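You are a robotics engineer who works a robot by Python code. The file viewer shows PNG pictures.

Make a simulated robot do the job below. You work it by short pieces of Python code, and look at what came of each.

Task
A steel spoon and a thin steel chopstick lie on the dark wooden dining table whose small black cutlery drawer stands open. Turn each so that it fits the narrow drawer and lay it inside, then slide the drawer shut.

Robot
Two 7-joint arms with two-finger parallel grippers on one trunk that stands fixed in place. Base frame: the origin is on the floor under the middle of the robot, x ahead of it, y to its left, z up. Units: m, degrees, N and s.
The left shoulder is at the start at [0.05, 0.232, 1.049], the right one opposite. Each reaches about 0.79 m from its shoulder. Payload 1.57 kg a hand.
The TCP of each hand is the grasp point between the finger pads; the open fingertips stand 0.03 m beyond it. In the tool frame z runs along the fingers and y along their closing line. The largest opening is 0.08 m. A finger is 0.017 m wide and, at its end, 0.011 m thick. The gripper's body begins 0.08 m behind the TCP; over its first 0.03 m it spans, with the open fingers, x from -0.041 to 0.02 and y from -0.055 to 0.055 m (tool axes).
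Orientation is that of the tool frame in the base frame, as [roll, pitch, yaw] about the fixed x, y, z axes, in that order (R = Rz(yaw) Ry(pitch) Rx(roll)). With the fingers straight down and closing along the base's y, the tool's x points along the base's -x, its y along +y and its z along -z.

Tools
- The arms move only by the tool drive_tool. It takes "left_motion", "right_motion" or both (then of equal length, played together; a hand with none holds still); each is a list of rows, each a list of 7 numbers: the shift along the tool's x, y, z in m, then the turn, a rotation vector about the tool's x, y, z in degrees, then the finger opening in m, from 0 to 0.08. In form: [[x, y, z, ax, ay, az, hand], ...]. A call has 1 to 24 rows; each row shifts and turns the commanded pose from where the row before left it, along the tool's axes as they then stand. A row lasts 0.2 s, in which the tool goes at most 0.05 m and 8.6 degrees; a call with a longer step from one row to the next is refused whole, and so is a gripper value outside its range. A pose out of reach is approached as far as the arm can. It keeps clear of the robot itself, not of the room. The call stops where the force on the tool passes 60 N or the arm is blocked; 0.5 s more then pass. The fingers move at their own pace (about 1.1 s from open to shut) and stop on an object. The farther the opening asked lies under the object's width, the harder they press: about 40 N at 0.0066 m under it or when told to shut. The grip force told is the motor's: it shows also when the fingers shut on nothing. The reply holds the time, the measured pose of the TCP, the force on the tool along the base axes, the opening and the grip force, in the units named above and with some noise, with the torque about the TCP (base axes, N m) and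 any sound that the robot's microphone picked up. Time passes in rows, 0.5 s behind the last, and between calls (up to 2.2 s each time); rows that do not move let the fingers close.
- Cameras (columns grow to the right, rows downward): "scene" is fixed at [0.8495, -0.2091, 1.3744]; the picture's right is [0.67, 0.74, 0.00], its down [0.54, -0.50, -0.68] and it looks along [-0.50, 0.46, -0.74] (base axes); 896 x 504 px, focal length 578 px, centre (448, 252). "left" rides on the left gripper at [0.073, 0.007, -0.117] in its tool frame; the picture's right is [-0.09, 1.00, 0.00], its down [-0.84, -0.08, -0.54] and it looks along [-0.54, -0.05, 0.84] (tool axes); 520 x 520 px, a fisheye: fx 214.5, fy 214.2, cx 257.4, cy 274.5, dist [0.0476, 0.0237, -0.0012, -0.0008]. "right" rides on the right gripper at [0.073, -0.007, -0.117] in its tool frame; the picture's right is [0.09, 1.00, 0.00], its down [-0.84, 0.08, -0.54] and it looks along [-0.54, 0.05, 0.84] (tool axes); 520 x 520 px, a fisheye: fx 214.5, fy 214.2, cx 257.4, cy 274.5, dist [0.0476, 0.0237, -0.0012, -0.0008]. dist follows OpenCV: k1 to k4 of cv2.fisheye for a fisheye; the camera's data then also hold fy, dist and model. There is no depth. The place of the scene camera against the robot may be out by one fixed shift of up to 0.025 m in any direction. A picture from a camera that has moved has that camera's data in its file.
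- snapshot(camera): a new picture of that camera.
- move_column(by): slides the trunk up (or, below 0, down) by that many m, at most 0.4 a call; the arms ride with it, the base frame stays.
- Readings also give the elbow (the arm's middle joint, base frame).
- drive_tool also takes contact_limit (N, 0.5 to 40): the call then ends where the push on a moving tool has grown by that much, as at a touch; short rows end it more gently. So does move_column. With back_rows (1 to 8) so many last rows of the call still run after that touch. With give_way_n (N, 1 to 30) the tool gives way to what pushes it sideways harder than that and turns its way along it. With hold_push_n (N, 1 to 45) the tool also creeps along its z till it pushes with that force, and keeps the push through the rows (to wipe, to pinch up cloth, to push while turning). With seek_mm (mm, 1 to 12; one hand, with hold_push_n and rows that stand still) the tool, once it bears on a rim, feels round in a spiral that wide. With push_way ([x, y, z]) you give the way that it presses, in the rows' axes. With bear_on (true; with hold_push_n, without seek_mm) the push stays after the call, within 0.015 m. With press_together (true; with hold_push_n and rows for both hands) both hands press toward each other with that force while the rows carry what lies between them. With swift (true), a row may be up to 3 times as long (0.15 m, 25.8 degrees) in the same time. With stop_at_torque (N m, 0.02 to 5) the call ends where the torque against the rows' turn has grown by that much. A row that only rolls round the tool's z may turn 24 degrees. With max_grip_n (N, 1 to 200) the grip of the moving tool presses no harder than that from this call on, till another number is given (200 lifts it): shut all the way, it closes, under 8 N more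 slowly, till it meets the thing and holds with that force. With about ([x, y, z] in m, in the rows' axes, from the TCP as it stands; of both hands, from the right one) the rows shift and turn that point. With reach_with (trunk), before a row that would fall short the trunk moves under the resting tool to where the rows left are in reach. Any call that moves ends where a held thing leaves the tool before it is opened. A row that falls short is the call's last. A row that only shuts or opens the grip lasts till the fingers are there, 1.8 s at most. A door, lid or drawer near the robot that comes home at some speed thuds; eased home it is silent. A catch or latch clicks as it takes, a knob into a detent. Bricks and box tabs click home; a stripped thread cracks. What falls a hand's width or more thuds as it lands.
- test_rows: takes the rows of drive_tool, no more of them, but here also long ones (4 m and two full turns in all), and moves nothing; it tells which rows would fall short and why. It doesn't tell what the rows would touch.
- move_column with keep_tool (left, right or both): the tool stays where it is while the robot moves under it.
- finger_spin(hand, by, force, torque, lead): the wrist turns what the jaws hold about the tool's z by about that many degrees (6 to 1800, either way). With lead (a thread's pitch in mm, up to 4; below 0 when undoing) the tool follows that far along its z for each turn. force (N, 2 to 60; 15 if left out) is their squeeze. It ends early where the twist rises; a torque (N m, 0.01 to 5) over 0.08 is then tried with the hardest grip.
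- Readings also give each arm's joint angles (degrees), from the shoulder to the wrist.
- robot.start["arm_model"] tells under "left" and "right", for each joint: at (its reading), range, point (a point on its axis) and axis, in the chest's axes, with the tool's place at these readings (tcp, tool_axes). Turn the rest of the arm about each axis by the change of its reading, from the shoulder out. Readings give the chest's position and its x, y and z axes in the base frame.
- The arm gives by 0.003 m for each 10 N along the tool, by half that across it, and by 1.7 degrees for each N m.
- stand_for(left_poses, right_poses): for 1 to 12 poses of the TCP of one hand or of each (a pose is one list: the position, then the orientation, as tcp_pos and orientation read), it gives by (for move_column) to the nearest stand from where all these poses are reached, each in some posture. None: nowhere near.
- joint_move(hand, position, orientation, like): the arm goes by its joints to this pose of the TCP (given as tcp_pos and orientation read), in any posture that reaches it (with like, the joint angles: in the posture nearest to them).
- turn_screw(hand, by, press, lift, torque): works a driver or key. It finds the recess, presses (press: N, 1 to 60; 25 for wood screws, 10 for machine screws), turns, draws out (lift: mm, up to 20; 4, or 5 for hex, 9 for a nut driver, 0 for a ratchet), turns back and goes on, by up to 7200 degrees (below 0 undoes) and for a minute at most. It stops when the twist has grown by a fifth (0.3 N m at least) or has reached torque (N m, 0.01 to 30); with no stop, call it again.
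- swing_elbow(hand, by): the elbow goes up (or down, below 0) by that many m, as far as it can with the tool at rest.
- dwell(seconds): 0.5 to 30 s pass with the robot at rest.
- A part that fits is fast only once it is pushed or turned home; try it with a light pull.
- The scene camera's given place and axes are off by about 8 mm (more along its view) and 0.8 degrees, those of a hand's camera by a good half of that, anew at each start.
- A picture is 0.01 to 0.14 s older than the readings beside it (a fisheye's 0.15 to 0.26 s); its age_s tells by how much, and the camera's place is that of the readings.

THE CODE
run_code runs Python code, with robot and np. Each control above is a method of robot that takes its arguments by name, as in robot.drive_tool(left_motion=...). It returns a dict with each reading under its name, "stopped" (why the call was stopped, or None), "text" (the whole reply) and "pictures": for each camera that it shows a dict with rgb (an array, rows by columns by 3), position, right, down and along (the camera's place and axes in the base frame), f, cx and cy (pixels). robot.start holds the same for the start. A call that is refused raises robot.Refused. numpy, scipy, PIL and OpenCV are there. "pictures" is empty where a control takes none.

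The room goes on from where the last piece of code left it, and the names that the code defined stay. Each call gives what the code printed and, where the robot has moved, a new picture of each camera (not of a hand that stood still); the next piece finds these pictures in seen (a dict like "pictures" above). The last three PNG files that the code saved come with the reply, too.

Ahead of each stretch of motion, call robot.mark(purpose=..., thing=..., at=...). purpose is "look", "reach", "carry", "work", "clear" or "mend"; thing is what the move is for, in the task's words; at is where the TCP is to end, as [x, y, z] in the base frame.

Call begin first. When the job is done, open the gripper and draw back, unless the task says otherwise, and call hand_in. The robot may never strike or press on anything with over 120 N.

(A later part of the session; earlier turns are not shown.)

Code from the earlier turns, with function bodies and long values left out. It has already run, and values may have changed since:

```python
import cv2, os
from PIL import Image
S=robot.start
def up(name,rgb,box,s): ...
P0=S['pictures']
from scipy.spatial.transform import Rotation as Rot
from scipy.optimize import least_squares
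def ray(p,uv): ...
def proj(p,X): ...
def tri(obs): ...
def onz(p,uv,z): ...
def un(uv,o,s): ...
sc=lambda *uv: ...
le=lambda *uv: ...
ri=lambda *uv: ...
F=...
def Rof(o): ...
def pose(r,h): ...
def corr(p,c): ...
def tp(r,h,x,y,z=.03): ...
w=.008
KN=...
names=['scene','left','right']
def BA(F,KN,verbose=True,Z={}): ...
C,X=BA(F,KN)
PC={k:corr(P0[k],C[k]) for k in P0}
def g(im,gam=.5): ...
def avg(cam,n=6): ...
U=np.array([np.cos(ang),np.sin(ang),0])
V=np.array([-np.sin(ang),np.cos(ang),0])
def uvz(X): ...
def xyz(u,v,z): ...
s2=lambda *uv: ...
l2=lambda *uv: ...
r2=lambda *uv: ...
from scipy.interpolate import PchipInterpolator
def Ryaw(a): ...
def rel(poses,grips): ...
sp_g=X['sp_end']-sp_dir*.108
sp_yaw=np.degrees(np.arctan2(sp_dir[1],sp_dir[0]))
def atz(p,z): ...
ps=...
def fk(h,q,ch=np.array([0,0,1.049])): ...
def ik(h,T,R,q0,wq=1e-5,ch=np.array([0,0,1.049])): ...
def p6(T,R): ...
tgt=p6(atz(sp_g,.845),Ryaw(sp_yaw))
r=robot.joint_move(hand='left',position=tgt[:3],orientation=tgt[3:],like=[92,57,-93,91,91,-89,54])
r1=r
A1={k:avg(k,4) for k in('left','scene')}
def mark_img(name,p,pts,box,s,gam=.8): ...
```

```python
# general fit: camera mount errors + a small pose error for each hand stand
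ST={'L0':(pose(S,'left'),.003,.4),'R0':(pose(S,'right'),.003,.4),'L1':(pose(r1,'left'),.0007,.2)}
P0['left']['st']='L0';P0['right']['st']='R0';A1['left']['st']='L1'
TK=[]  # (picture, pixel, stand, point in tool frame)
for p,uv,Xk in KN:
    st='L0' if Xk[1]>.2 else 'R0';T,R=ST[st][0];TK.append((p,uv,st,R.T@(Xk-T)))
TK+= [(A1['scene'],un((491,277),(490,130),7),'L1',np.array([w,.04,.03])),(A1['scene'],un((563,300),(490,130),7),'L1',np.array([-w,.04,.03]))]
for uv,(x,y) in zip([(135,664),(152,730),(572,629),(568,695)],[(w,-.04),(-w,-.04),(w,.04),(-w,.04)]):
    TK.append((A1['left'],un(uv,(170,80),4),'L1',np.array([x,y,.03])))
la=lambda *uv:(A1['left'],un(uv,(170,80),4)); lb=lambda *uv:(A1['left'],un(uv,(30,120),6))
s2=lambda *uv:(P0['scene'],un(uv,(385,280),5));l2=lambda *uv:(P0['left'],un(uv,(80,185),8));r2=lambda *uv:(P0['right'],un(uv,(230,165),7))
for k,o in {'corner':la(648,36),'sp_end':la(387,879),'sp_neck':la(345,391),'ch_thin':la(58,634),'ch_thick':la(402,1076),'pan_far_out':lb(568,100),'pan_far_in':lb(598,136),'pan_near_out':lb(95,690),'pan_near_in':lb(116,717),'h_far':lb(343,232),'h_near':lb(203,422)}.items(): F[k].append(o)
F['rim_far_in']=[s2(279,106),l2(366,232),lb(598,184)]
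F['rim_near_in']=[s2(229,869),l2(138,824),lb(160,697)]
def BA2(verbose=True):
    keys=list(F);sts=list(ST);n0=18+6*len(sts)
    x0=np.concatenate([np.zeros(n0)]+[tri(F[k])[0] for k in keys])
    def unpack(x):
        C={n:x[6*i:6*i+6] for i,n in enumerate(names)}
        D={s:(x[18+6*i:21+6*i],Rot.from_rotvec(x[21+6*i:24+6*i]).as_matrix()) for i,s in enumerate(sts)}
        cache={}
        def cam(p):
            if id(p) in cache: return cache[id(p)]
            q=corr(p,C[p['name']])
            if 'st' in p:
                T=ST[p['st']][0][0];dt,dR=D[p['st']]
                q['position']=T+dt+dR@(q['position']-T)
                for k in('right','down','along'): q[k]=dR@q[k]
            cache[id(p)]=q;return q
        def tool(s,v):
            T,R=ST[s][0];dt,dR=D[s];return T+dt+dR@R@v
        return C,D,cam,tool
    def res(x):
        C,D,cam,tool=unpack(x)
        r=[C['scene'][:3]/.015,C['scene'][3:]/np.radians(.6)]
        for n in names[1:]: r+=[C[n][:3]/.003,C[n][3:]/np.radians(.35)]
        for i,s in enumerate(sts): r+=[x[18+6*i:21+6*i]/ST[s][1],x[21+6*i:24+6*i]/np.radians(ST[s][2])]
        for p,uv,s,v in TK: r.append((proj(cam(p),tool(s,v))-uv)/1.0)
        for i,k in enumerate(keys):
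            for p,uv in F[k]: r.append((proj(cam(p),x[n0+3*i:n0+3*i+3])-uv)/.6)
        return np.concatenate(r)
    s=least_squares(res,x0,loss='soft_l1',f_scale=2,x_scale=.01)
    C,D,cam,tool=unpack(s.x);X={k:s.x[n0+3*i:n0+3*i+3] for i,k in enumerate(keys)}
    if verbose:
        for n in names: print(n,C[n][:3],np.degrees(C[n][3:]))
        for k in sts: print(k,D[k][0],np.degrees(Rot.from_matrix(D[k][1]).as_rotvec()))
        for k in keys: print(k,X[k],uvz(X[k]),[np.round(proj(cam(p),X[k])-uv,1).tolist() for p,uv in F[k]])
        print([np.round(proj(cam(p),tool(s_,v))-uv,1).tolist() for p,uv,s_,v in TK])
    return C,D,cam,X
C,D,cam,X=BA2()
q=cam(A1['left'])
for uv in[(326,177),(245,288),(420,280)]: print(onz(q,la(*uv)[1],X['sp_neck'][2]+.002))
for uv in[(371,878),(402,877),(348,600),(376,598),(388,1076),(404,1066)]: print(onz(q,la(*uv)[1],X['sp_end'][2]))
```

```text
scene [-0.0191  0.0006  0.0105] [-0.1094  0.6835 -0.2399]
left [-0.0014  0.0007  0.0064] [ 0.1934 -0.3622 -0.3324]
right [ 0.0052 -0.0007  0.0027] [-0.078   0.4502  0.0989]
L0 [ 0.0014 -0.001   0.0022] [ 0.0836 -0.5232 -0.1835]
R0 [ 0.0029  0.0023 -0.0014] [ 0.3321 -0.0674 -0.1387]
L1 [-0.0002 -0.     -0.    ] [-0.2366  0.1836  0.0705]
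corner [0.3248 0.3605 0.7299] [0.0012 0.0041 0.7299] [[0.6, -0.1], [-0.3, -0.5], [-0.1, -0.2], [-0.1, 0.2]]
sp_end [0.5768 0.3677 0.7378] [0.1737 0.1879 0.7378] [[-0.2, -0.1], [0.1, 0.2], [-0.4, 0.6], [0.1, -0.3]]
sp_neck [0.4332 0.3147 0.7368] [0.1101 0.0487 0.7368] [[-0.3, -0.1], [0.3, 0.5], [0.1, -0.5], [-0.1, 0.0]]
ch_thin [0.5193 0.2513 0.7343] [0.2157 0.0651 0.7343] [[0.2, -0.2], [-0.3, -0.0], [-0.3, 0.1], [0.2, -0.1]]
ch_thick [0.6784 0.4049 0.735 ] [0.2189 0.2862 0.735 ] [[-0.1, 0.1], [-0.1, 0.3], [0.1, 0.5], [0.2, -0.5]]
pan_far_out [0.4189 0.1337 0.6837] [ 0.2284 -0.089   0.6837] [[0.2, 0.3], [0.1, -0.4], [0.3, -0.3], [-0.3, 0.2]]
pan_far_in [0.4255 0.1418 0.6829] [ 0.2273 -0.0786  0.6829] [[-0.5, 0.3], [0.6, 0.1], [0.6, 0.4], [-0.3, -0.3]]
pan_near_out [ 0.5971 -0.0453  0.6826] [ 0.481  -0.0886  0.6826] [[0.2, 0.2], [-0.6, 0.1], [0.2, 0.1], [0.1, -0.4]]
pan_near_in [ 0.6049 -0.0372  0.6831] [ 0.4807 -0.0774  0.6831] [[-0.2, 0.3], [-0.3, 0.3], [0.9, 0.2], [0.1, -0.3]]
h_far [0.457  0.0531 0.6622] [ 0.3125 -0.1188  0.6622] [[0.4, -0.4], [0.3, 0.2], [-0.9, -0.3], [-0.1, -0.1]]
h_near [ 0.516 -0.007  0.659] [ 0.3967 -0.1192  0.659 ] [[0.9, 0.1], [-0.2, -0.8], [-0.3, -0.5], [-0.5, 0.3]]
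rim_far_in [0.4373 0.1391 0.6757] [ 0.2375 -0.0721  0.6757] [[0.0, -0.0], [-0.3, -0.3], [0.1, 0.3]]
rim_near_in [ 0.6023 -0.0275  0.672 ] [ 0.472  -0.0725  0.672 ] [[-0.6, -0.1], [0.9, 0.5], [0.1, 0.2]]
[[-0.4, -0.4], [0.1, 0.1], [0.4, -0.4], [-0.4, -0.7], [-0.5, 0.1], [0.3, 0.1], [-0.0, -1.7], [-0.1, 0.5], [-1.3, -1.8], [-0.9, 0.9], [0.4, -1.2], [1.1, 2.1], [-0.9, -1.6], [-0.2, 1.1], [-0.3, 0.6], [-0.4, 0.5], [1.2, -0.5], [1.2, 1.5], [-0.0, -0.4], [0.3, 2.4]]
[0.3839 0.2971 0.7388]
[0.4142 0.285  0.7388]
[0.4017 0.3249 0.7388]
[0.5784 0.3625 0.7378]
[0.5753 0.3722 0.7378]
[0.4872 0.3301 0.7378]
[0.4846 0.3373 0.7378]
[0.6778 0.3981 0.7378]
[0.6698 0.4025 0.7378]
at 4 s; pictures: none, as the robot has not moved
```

```python
def path(start,wps,vmax=.035,wmax=7.5,n=None):
    """smooth rows through waypoints (T,R), eased at both ends"""
    P=[start]+list(wps)
    seg=[max(np.linalg.norm(b[0]-a[0])/vmax,np.degrees(Rot.from_matrix(a[1].T@b[1]).magnitude())/wmax,1e-3) for a,b in zip(P[:-1],P[1:])]
    s=np.r_[0,np.cumsum(seg)]
    fp=PchipInterpolator(s,np.array([p[0] for p in P]))
    fr=PchipInterpolator(s,np.array([Rot.from_matrix(p[1]@P[0][1].T).as_rotvec() for p in P]))
    m=n or int(np.ceil(s[-1]))+2
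    while True:
        v=np.minimum(np.minimum(np.arange(1,m+1),np.arange(m,0,-1)),3.);t=np.r_[0,np.cumsum(v)]/v.sum()*s[-1]
        out=[(fp(a),Rot.from_rotvec(fr(a)).as_matrix()@P[0][1]) for a in t]
        rows=np.array(rel(out,[0]*m))
        if np.linalg.norm(rows[:,:3],axis=1).max()<.049 and np.linalg.norm(rows[:,3:6],axis=1).max()<8.5: return out
        m+=1
def show(r,h='left'):
    print('t',r['clock'],'stop',r['stopped'],'|',r[h+'_tcp_pos'],uvz(np.array(r[h+'_tcp_pos'])),r[h+'_orientation'],'F',r[h+'_wrist_force'],'M',r[h+'_moment'],'grip',r[h+'_grip_width'],r[h+'_grip_force'],{k:v for k,v in r.items() if 'sound' in k or 'hear' in k})
sp_dir=X['sp_end']-X['sp_neck'];sp_dir[2]=0;sp_dir/=np.linalg.norm(sp_dir)
sp_g=X['sp_end']-sp_dir*.108;sp_yaw=np.degrees(np.arctan2(sp_dir[1],sp_dir[0]));print(sp_g,sp_yaw)
robot.mark(purpose='reach',thing='steel spoon',at=[float(sp_g[0]),float(sp_g[1]),.761])
pp=path(pose(r,'left'),[(atz(sp_g,.770),Ryaw(sp_yaw))],n=6)
r=robot.drive_tool(left_motion=rel(pp,[.028]*24));show(r)
r=robot.drive_tool(left_motion=[[0,0,.0012,0,0,0,.028]]*13,contact_limit=3);show(r);print(r['text'])
```

```text
[0.4755 0.3303 0.7378] 20.242698725395645
t 6.1 stop None | [0.4746, 0.33, 0.7692] [0.1284 0.0888 0.7692] [179.8, -0.2, -159.7] F [-0.7, 0.7, -0.1] M [0.0, 0.0, -0.01] grip 0.0277 0.0 {}
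t 8.8 stop stopped in row 11 (left hand): the force on the tool changed by as much as was asked; the commanded pose now lies on the row's line, as far along as the tool got | [0.4746, 0.3301, 0.7605] [0.1283 0.0889 0.7605] [179.8, -0.2, -159.7] F [-1.0, 0.1, -0.1] M [0.0, -0.02, -0.02] grip 0.0277 0.1 {}
clock: 8.8
left_tcp_pos: [0.4746, 0.3301, 0.7605]
left_orientation: [179.8, -0.2, -159.7]
left_wrist_force: [-1.0, 0.1, -0.1]
left_moment: [0.0, -0.02, -0.02]
left_grip_width: 0.0277
left_grip_force: 0.1
left_joint angles: [79.7, 56.0, -90.5, 88.4, 84.5, -81.0, 53.2]
left_elbow: [0.2288, 0.4649, 1.0169]
right_tcp_pos: [0.463, -0.0424, 0.9318]
right_orientation: [180.0, 0.0, -179.9]
right_wrist_force: [-0.7, -0.3, -0.6]
right_moment: [0.01, -0.02, 0.01]
right_grip_width: 0.0801
right_grip_force: 0.0
right_joint angles: [96.4, 15.5, -81.3, 81.6, -85.3, 101.2, -113.0]
right_elbow: [0.3363, -0.2911, 1.0821]
left joints allow a turn about the tool's z of: [220.0, -120.0]
trunk travel left (down, up): [-0.219, 0.224]
chest position: [-0.0002, -0.0006, 1.0511]
chest axes: [[1.0, 0.0, 0.0], [0.0, 1.0, 0.0], [0.0, 0.0, 1.0]]
stopped in row 11 (left hand): the force on the tool changed by as much as was asked; the commanded pose now lies on the row's line, as far along as the tool got
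at 9 s; pictures: scene, left
```

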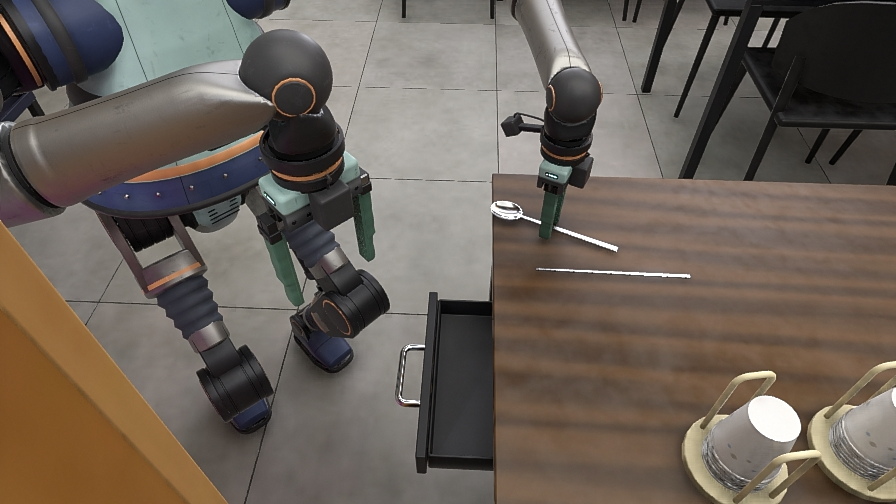

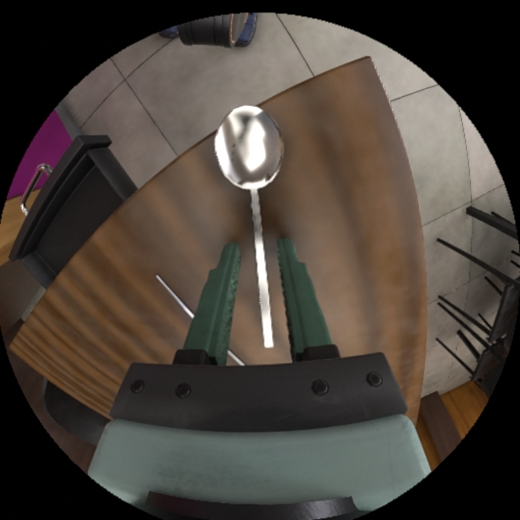

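```python
r2_=r
A2={k:avg(k,3) for k in('left','scene')}
r=robot.drive_tool(left_motion=[[0,0,-.0007,0,0,0,0],[0,0,0,0,0,0,0],[0,0,0,0,0,0,0],[0,0,0,0,0,0,0]],max_grip_n=22);show(r)
mark_img('a.png',A2['left'],X.values(),(140,45,390,365),3)
mark_img('b.png',A2['left'],X.values(),(0,120,160,300),6,.5)
mark_img('c.png',A2['scene'],[tp(r2_,'left',a,b) for a in(-w,w) for b in(-.014,.014,-.024)],(490,160,630,280),7)
```

```text
t 10.8 stop None | [0.4746, 0.3301, 0.7605] [0.1283 0.0889 0.7605] [179.8, -0.2, -159.7] F [0.0, -0.4, 0.2] M [0.02, 0.0, -0.01] grip 0.0081 25.7 {}
at 11 s; pictures: scene, left, a.png, b.png, c.png
```

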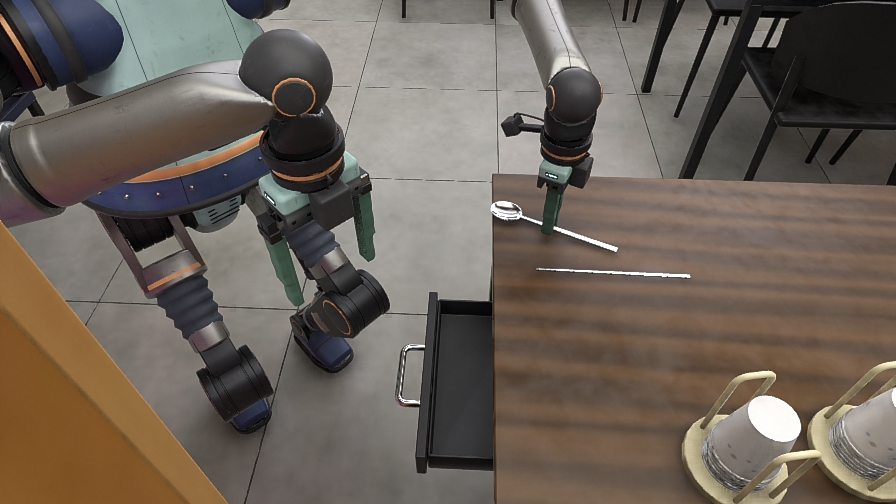

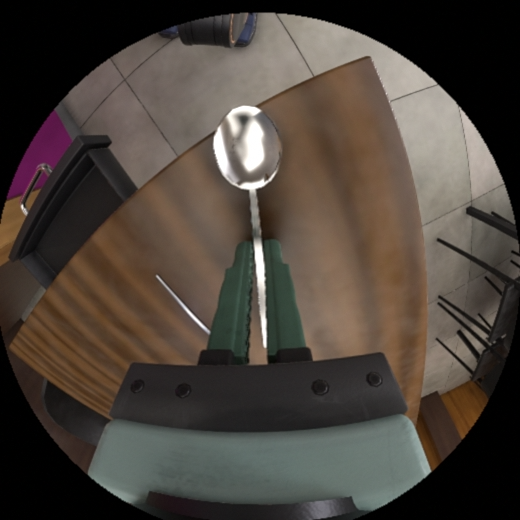

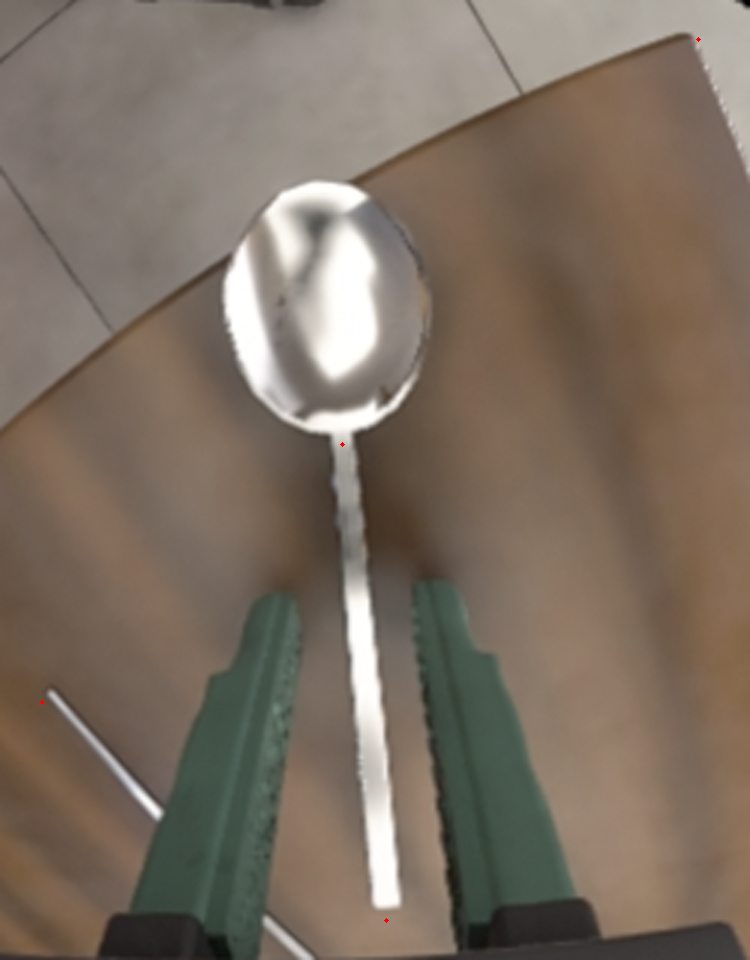

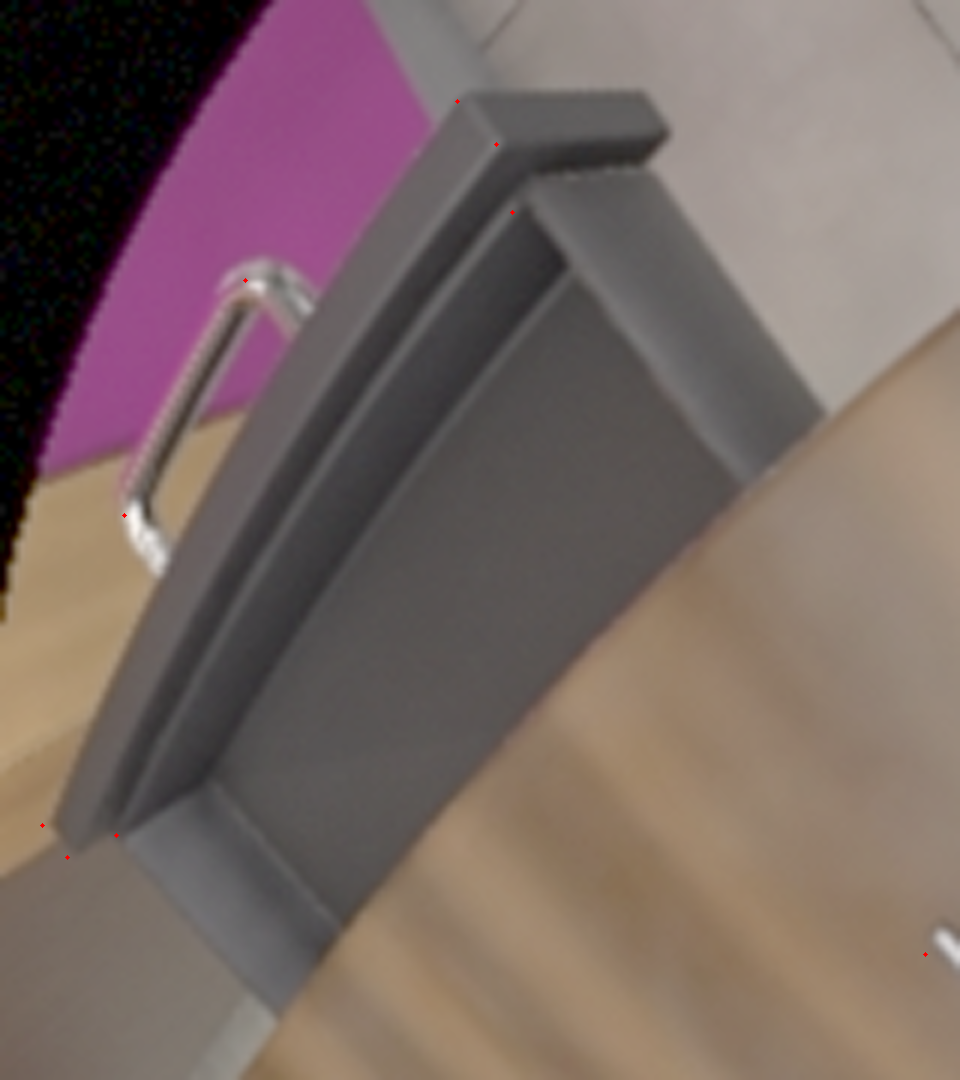

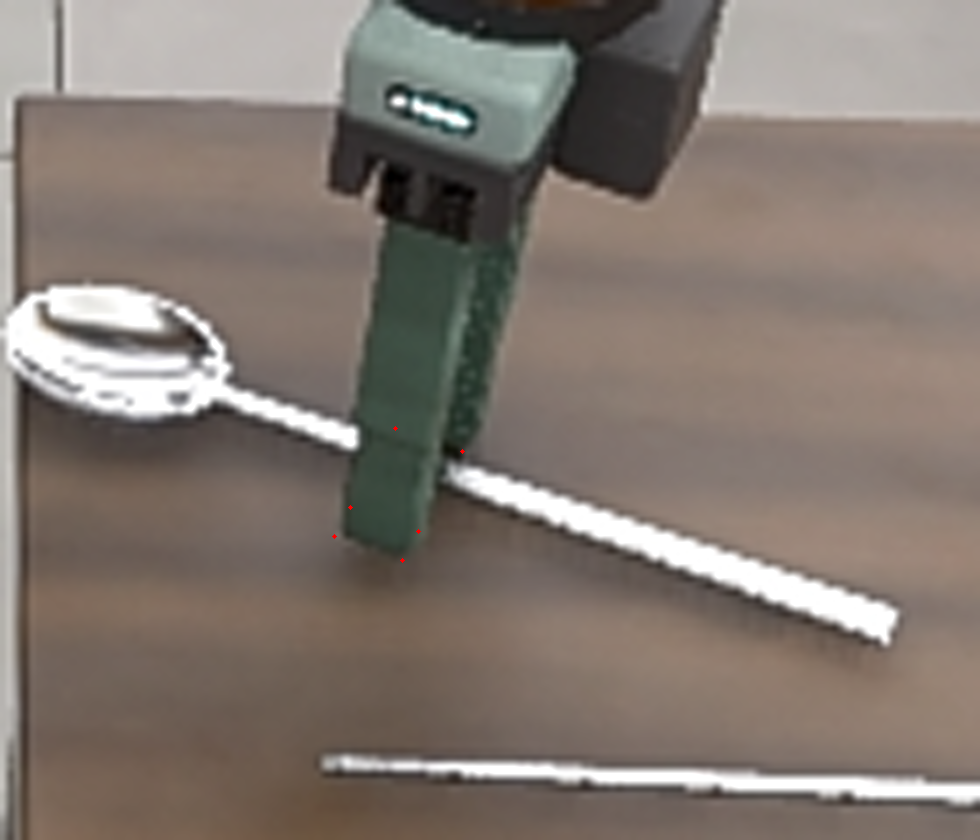

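```python
ST['L1']=(ST['L1'][0],.001,.3);ST['L2']=(pose(r2_,'left'),.001,.3);A2['left']['st']='L2'
la=lambda *uv:(A2['left'],un(uv,(140,45),3)); lb=lambda *uv:(A2['left'],un(uv,(0,120),6))
for k,o in {'corner':la(690,33),'sp_end':la(387,908),'sp_neck':la(341,433),'ch_thin':la(50,691),'pan_far_out':lb(463,93),'pan_far_in':lb(502,142),'pan_near_out':lb(55,826),'pan_near_in':lb(76,852),'h_far':lb(253,278),'h_near':lb(133,513),'rim_far_in':lb(523,208),'rim_near_in':lb(122,834)}.items(): F[k].append(o)
C,D,cam,X=BA2()
# apron / table edge from the right start picture
q=cam(P0['right'])
print('rim meets apron',uvz(onz(q,r2(335,868)[1],.674)))
for z in(.63,.64,.65,.66,.67): print(z,[uvz(onz(q,un(uv,(180,130),4),z)) for uv in[(205,712),(360,617),(900,305)]])
print('edge',[uvz(onz(cam(P0['scene']),sc(*uv)[1],.7305)) for uv in[(337,42),(339,300),(345,1025)]])
Rpush=Rot.from_rotvec(U*np.radians(20)).as_matrix()@Ryaw(-45.2);print(Rpush[:,2]@V)
Tready=xyz(.355,-.185,.685)
q=np.array(r['right_joint angles'])
for T in(Tready,xyz(.355,-.02,.68)):
    q,e=ik('right',T,Rpush,q);print(np.round(q),e,uvz(fk('right',q)[2][3]))
T0,R0=pose(r,'left')
pl=path((T0,R0),[(T0+[0,0,.035],R0),(xyz(.22,.035,.815),Ryaw(-8)),(xyz(.35,-.036,.785),Ryaw(-45.2))],n=16)
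pr=path(pose(r,'right'),[(Tready,Rpush)],n=12);pr+=[pr[-1]]*(len(pl)-len(pr))
print(len(pl),robot.test_rows(left_motion=rel(pl,[0]*24),right_motion=rel(pr,[0]*24))['text'])
print(robot.test_rows(right_motion=rel([pose(r,'right'),(Tready,Rpush),(xyz(.355,-.02,.68),Rpush)],[0]*24))['text'])
```

```text
scene [-0.0174  0.0012  0.0088] [-0.1179  0.4824 -0.1957]
left [-0.0014  0.0006  0.006 ] [ 0.162  -0.3741 -0.2682]
right [ 0.0052 -0.0005  0.0026] [-0.0196  0.4487  0.0459]
L0 [ 0.0004 -0.0007  0.0009] [-0.05   -0.3554 -0.032 ]
R0 [ 0.0027  0.0013 -0.0018] [ 0.2617  0.0139 -0.0741]
L1 [-0.0008 -0.     -0.0012] [-0.3837  0.4605  0.2362]
L2 [ 0.0005 -0.      0.0015] [-0.0179 -0.0409 -0.2213]
corner [0.3231 0.3603 0.7283] [0.0001 0.0027 0.7283] [[0.6, -0.2], [-0.3, -0.6], [-0.0, -0.2], [-0.2, 0.3], [-0.0, -0.0]]
sp_end [0.576  0.3676 0.7355] [0.1732 0.1873 0.7355] [[-0.3, -0.0], [0.0, 0.2], [-0.4, 0.6], [-0.1, -0.5], [0.3, 0.2]]
sp_neck [0.432  0.3143 0.7351] [0.1095 0.0475 0.7351] [[-0.3, -0.1], [0.3, 0.4], [0.1, -0.5], [-0.2, -0.1], [0.1, 0.2]]
ch_thin [0.5184 0.2513 0.732 ] [0.2151 0.0645 0.732 ] [[0.3, -0.0], [-0.0, -0.2], [-0.3, 0.0], [0.6, -0.3], [-0.5, 0.2]]
ch_thick [0.6779 0.4053 0.7325] [0.2182 0.2861 0.7325] [[-0.1, 0.1], [-0.1, 0.3], [0.1, 0.5], [0.2, -0.4]]
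pan_far_out [0.4176 0.1326 0.6824] [ 0.2283 -0.0908  0.6824] [[0.1, 0.1], [-0.1, -0.5], [0.3, -0.4], [-0.3, 0.0], [0.1, 0.4]]
pan_far_in [0.4246 0.1407 0.6816] [ 0.2275 -0.08    0.6816] [[-0.5, 0.3], [0.5, 0.2], [0.6, 0.5], [-0.3, -0.1], [0.1, -0.2]]
pan_near_out [ 0.5972 -0.0464  0.6809] [ 0.4819 -0.0894  0.6809] [[0.5, 0.2], [-0.4, 0.2], [0.2, 0.2], [0.2, -0.3], [-0.4, -0.5]]
pan_near_in [ 0.6046 -0.0385  0.6814] [ 0.4815 -0.0786  0.6814] [[-0.3, 0.2], [-0.3, 0.3], [0.8, 0.1], [0.1, -0.4], [0.1, 0.2]]
h_far [0.4561 0.0517 0.6607] [ 0.3128 -0.1203  0.6607] [[0.4, -0.4], [0.3, 0.2], [-1.0, -0.2], [-0.0, -0.1], [-0.0, -0.1]]
h_near [ 0.5155 -0.0084  0.6574] [ 0.3973 -0.1206  0.6574] [[0.9, 0.1], [-0.2, -0.8], [-0.3, -0.5], [-0.4, 0.3], [-0.0, 0.0]]
rim_far_in [0.4364 0.1382 0.6738] [ 0.2375 -0.0734  0.6738] [[0.1, 0.1], [-0.2, -0.3], [0.4, 0.3], [-0.3, -0.2]]
rim_near_in [ 0.6021 -0.0289  0.6709] [ 0.4729 -0.0736  0.6709] [[-0.7, -0.2], [0.8, 0.6], [-0.2, 0.3], [0.4, -0.1]]
[[-0.4, -0.5], [0.0, 0.1], [0.5, -0.5], [-0.5, -0.7], [-0.6, 0.1], [0.4, -0.1], [0.1, -1.7], [-0.0, 0.5], [-1.5, -1.8], [-1.0, 0.8], [0.5, -1.2], [1.1, 2.1], [-1.0, -1.5], [-0.2, 1.2], [-0.2, 0.4], [-0.3, 0.4], [1.3, -0.4], [1.3, 1.5], [-0.2, -0.5], [0.2, 2.3]]
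rim meets apron [0.4748 0.0122 0.674 ]
0.63 [array([0.62  , 0.0136, 0.63  ]), array([0.4973, 0.0178, 0.63  ]), array([0.1372, 0.048 , 0.63  ])]
0.64 [array([0.6132, 0.0077, 0.64  ]), array([0.4934, 0.0118, 0.64  ]), array([0.142 , 0.0413, 0.64  ])]
0.65 [array([0.6063, 0.0018, 0.65  ]), array([0.4895, 0.0058, 0.65  ]), array([0.1468, 0.0345, 0.65  ])]
0.66 [array([ 0.5995, -0.0041,  0.66  ]), array([ 0.4856, -0.0002,  0.66  ]), array([0.1516, 0.0278, 0.66  ])]
0.67 [array([ 0.5926, -0.01  ,  0.67  ]), array([ 0.4817, -0.0062,  0.67  ]), array([0.1564, 0.0211, 0.67  ])]
edge [array([0.0033, 0.0015, 0.7305]), array([0.2003, 0.0017, 0.7305]), array([0.5477, 0.0022, 0.7305])]
0.3420201433256687
[  59.   25.  -84.   98. -128.   69.  -60.] 3.5125069759778684e-06 [ 0.4714 -0.5162  0.9098]
[  65.  -10.  -79.   39. -119.   61.  -85.] 7.852115790417954e-06 [ 0.3607 -0.3721  0.9321]
17 every row is in reach
every row is in reach
at 11 s; pictures: scene
```

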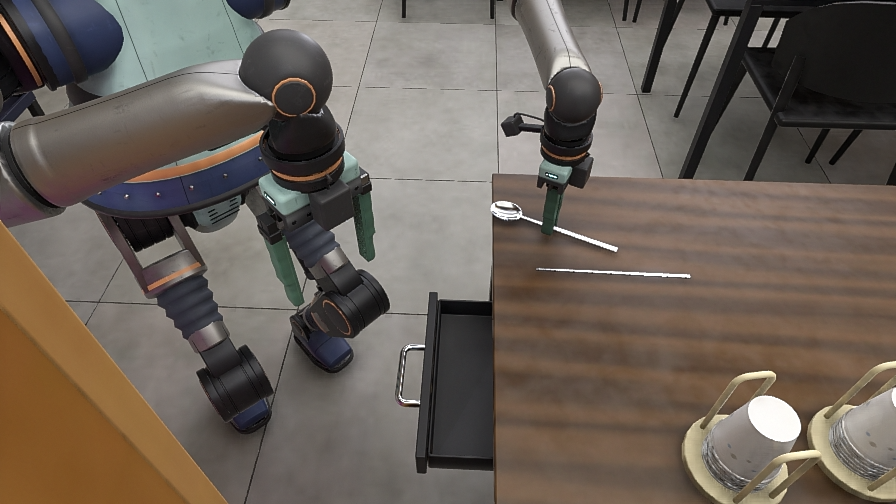

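```python
robot.mark(purpose='carry',thing='steel spoon',at=xyz(.35,-.036,.674).tolist())
r=robot.drive_tool(left_motion=rel(pl,[0]*24),right_motion=rel(pr,[.002]*24));show(r);show(r,'right');print(r['chest position'],uvz(np.array(r['right_elbow'])))
```

```text
t 14.5 stop None | [0.5424, 0.0847, 0.7861] [ 0.3502 -0.0359  0.7861] [179.9, 0.2, 134.9] F [0.2, 0.7, -1.0] M [0.0, -0.02, 0.03] grip 0.0081 25.7 {}
t 14.5 stop None | [0.4408, -0.0229, 0.6858] [ 0.355  -0.1838  0.6858] [160.0, 0.0, 134.9] F [-0.3, 0.4, 0.7] M [0.01, -0.02, -0.04] grip 0.0015 0.0 {}
[-0.0002, -0.0005, 1.0515] [ 0.4813 -0.5091  0.9358]
at 14 s; pictures: scene, right, left
```

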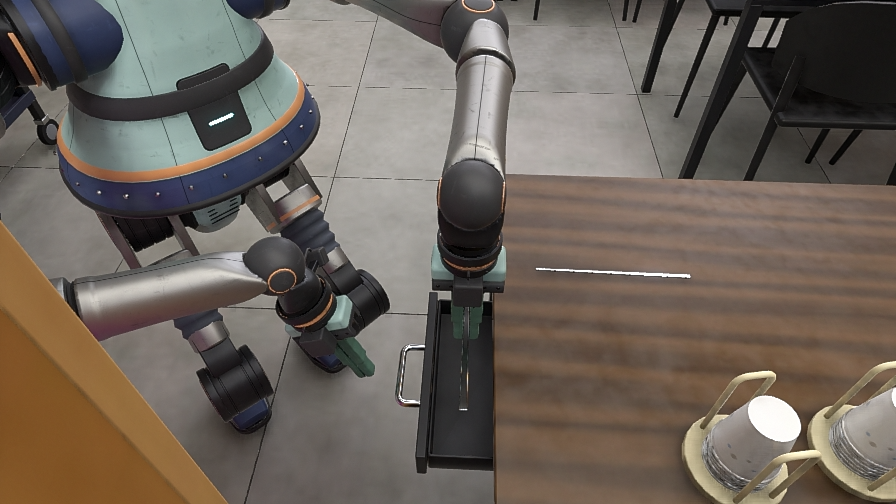

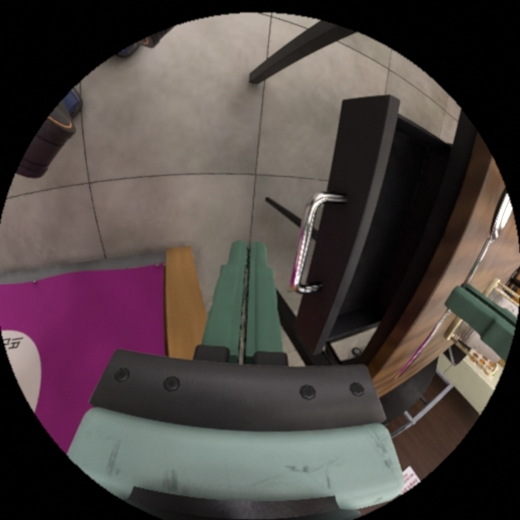

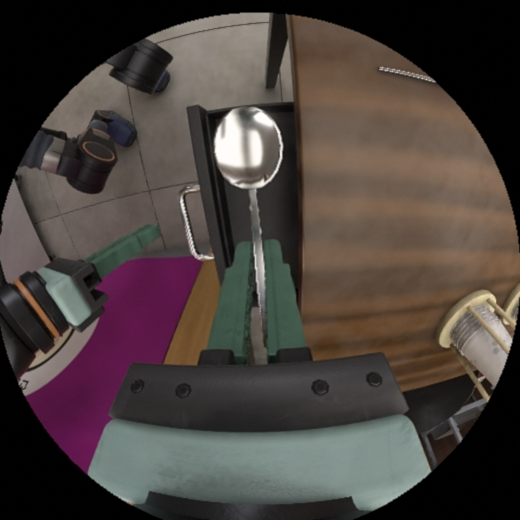

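```python
r3=r
A3={k:avg(k,3) for k in names}
pts=list(X.values())+[xyz(u,.002,.7305) for u in np.arange(.1,.6,.04)]+[xyz(u,v,.673) for u in(.2375,.473) for v in(-.05,-.025,0,.012)]
mark_img('a.png',A3['left'],pts,(165,85,325,325),5,.5)
mark_img('b.png',A3['right'],pts,(270,80,520,400),4,.5)
mark_img('c.png',A3['scene'],pts,(385,280,515,480),5,.6)
```

```text
at 14 s; pictures: a.png, b.png, c.png
```

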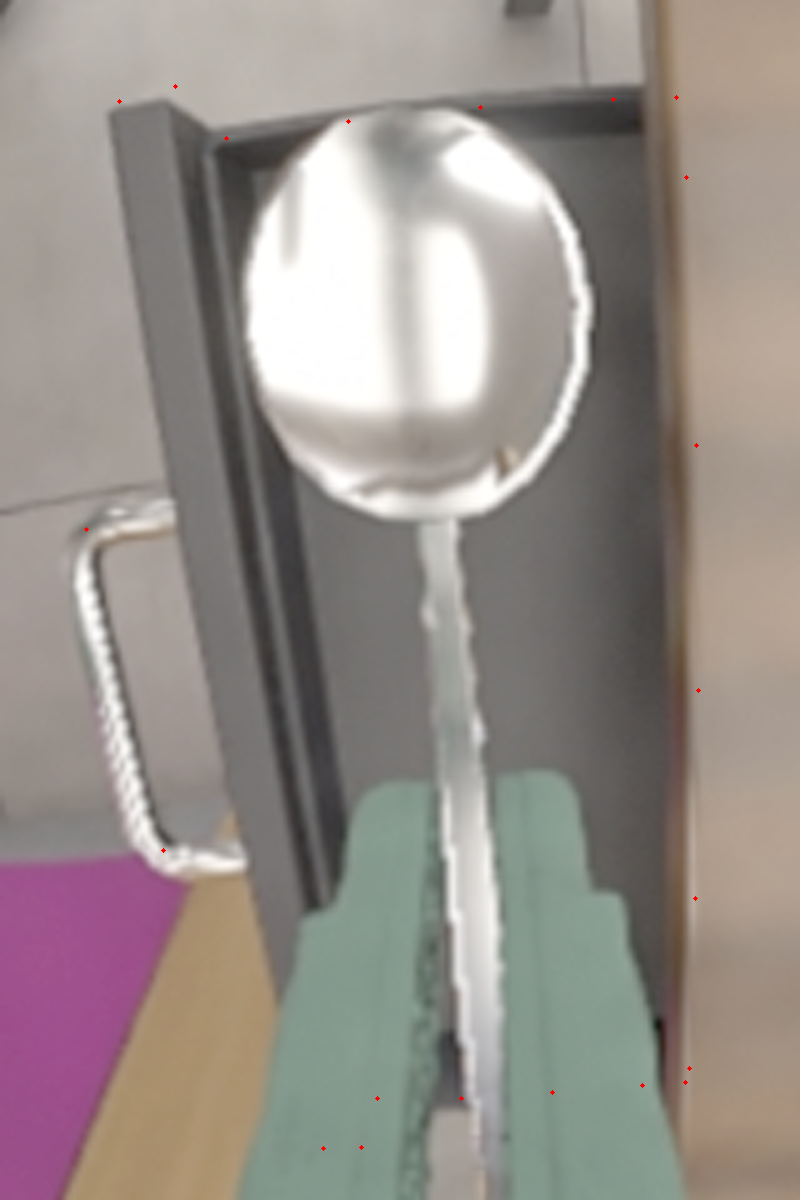

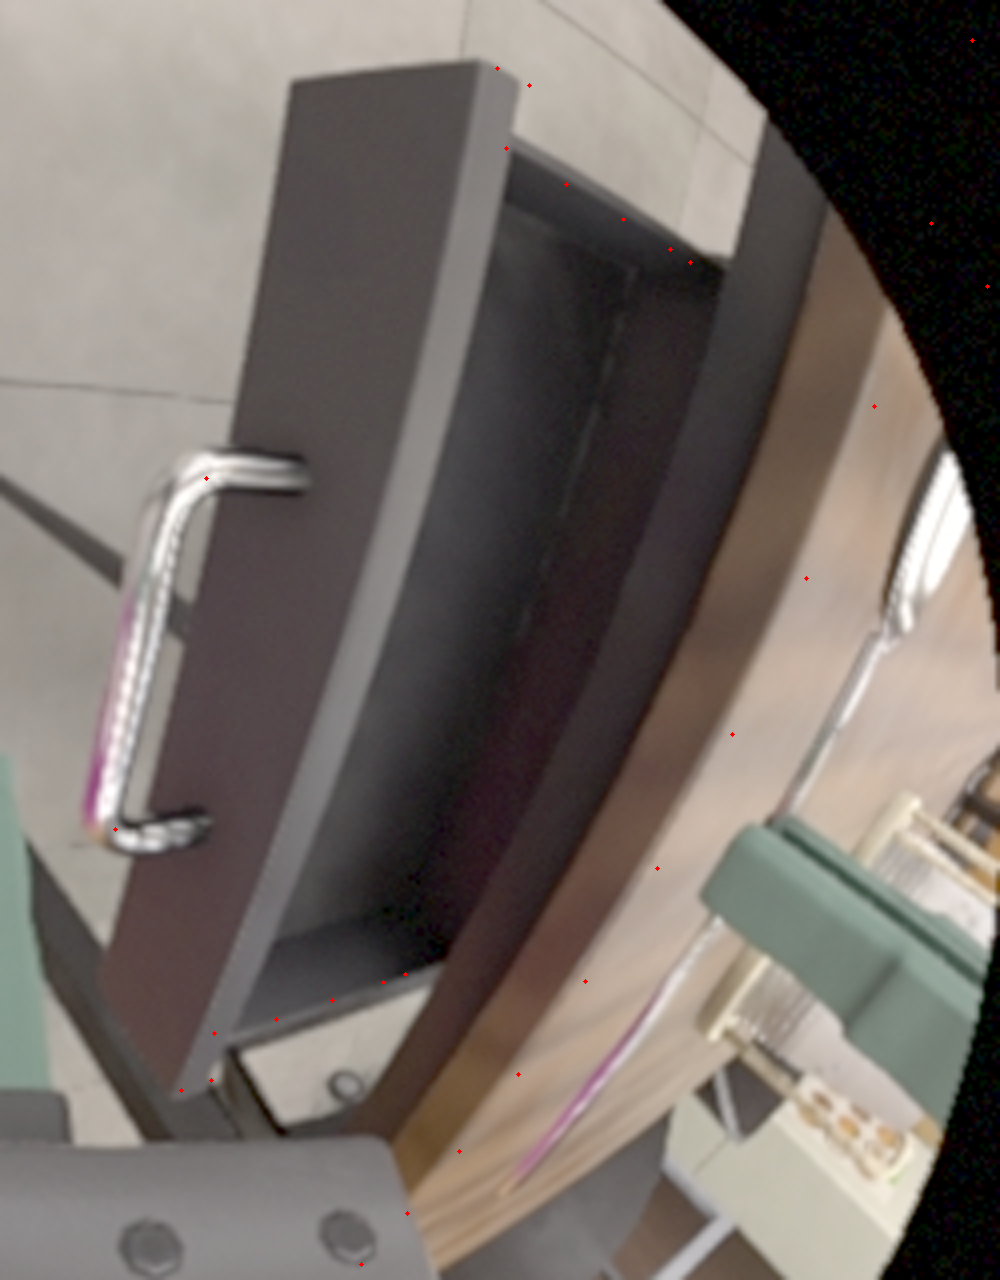

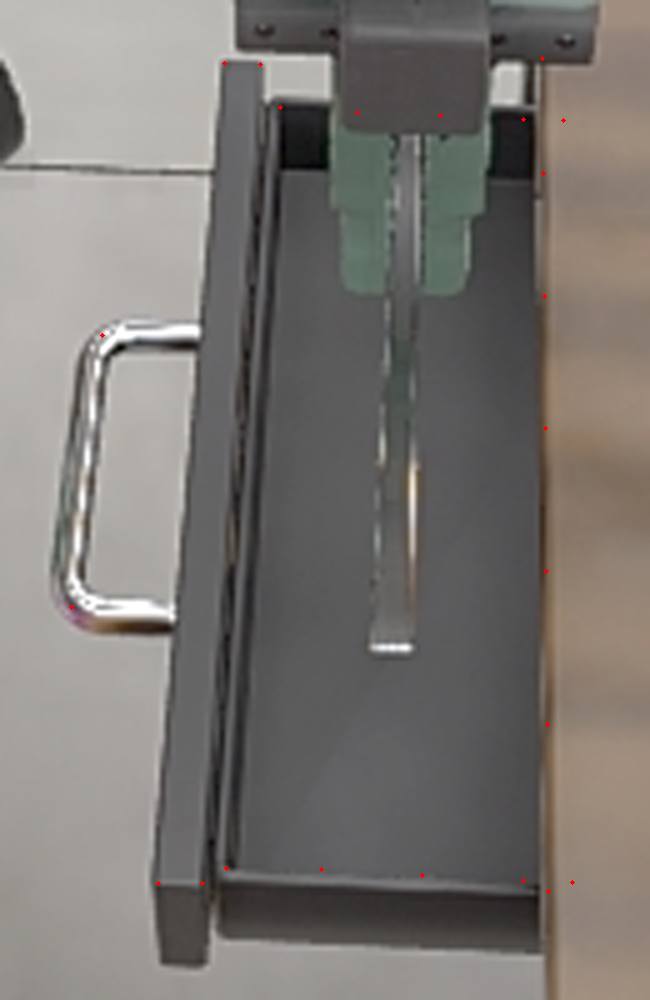

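```python
Rp=Ryaw(-46.2)
robot.mark(purpose='carry',thing='steel spoon',at=xyz(.351,-.031,.673).tolist())
pp=path(pose(r,'left'),[(xyz(.351,-.0325,.735),Rp),(xyz(.351,-.031,.683),Rp)],n=8)
r=robot.drive_tool(left_motion=rel(pp,[0]*24));show(r)
if not r['stopped'] and np.linalg.norm(r['left_wrist_force'])<4:
    r=robot.drive_tool(left_motion=[[0,0,.0012,0,0,0,0]]*15,contact_limit=2.5);show(r)
```

```text
t 16.5 stop None | [0.5459, 0.0879, 0.6826] [ 0.3504 -0.0312  0.6826] [180.0, 0.1, 134.0] F [1.0, 0.1, -0.5] M [-0.01, -0.03, 0.01] grip 0.0081 26.1 {}
t 19.5 stop stopped in row 13 (left hand): the force on the tool changed by as much as was asked; the commanded pose now lies on the row's line, as far along as the tool got | [0.5451, 0.0877, 0.6711] [ 0.35   -0.0319  0.6711] [180.0, 0.1, 134.0] F [0.0, -0.7, 0.2] M [-0.01, 0.06, -0.02] grip 0.0081 26.2 {}
at 20 s; pictures: scene, left
```

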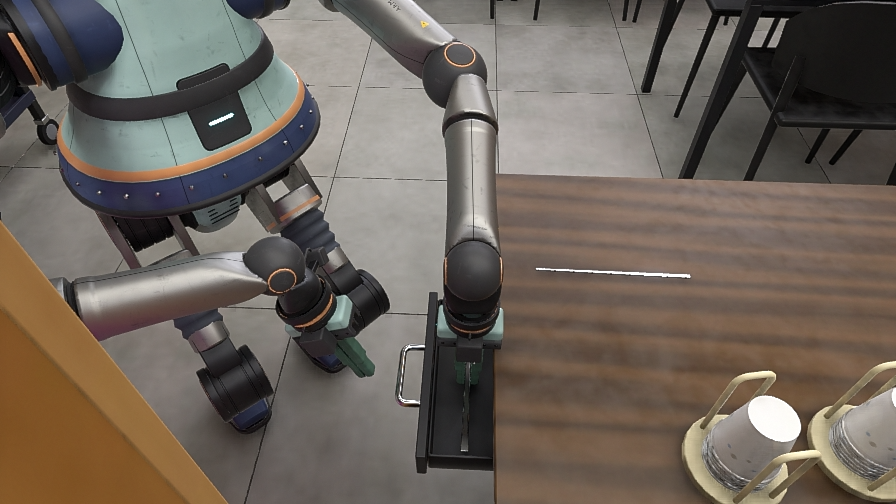

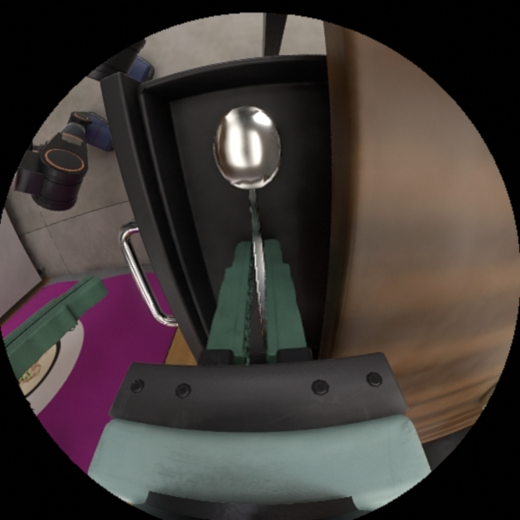

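```python
r4=r
A4={k:avg(k,3) for k in names}
ch_g=(X['ch_thin']+X['ch_thick'])/2;d=X['ch_thick']-X['ch_thin'];ch_yaw=np.degrees(np.arctan2(d[1],d[0]));print(ch_g,ch_yaw,np.linalg.norm(d))
T0,R0=pose(r,'left')
pp=path((T0,R0),[(T0+[0,0,.085],R0),(xyz(.32,.01,.80),Ryaw(-25)),(atz(ch_g,.785),Ryaw(ch_yaw))],vmax=.03)
rows=rel(pp,[.015 if i<6 else .022 for i in range(24)])
t=robot.test_rows(left_motion=rows)['text'];print(len(rows),t)
if 'every row' in t:
    robot.mark(purpose='clear',thing='steel spoon',at=T0.tolist())
    r=robot.drive_tool(left_motion=[[0,0,0,0,0,0,.015]]);show(r)
    robot.mark(purpose='reach',thing='steel chopstick',at=atz(ch_g,.761).tolist())
    r=robot.drive_tool(left_motion=rows);show(r);print(r['left_joint angles'],r['chest position'])
```

```text
[0.5982 0.3283 0.7322] 44.009005107391694 0.22165637721550605
20 every row is in reach
t 20.1 stop None | [0.545, 0.0876, 0.6711] [ 0.35   -0.032   0.6711] [180.0, 0.0, 134.0] F [-0.3, -0.4, 0.2] M [0.0, 0.02, -0.01] grip 0.015 0.0 {}
t 24.6 stop None | [0.6008, 0.3283, 0.7833] [0.2185 0.1772 0.7833] [179.9, -0.4, -136.0] F [-0.3, 0.6, -0.1] M [0.02, -0.04, 0.01] grip 0.022 0.0 {}
[83.1, 27.8, -86.2, 36.6, 86.0, -85.7, 52.7] [0.0001, 0.0005, 1.0491]
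at 25 s; pictures: scene, left
```

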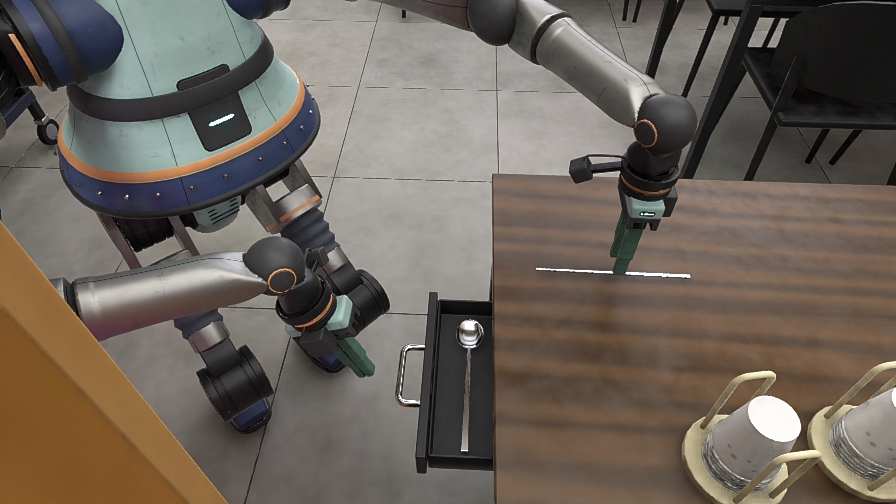

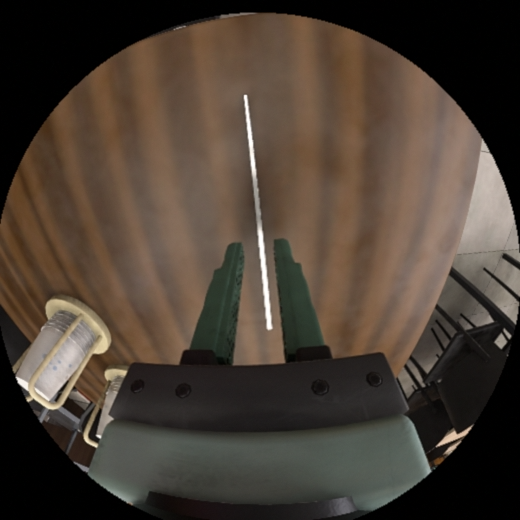

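```python
r5=r
A5={k:avg(k,3) for k in names}
mark_img('a.png',A5['left'],[X['ch_thin'],X['ch_thick'],ch_g],(210,85,310,345),5,1)
mark_img('b.png',A4['left'],pts,(95,45,365,365),4,.5)
mark_img('c.png',A5['scene'],pts,(385,280,515,480),5,.6)
q=corr(A5['left'],C['left']);T,R=pose(r,'left')
for uv in[(245.3,94.5),(269.5,329.5),(258,215)]:
    x=onz(q,uv,.7325);print(x,R.T@(x-T))
```

```text
[0.5216 0.2508 0.7325] [ 0.1105 -0.0009  0.0516]
[0.6769 0.4032 0.7325] [-0.1071  0.0009  0.0501]
[0.5858 0.3134 0.7325] [ 0.0208 -0.0004  0.0509]
at 25 s; pictures: a.png, b.png, c.png
```

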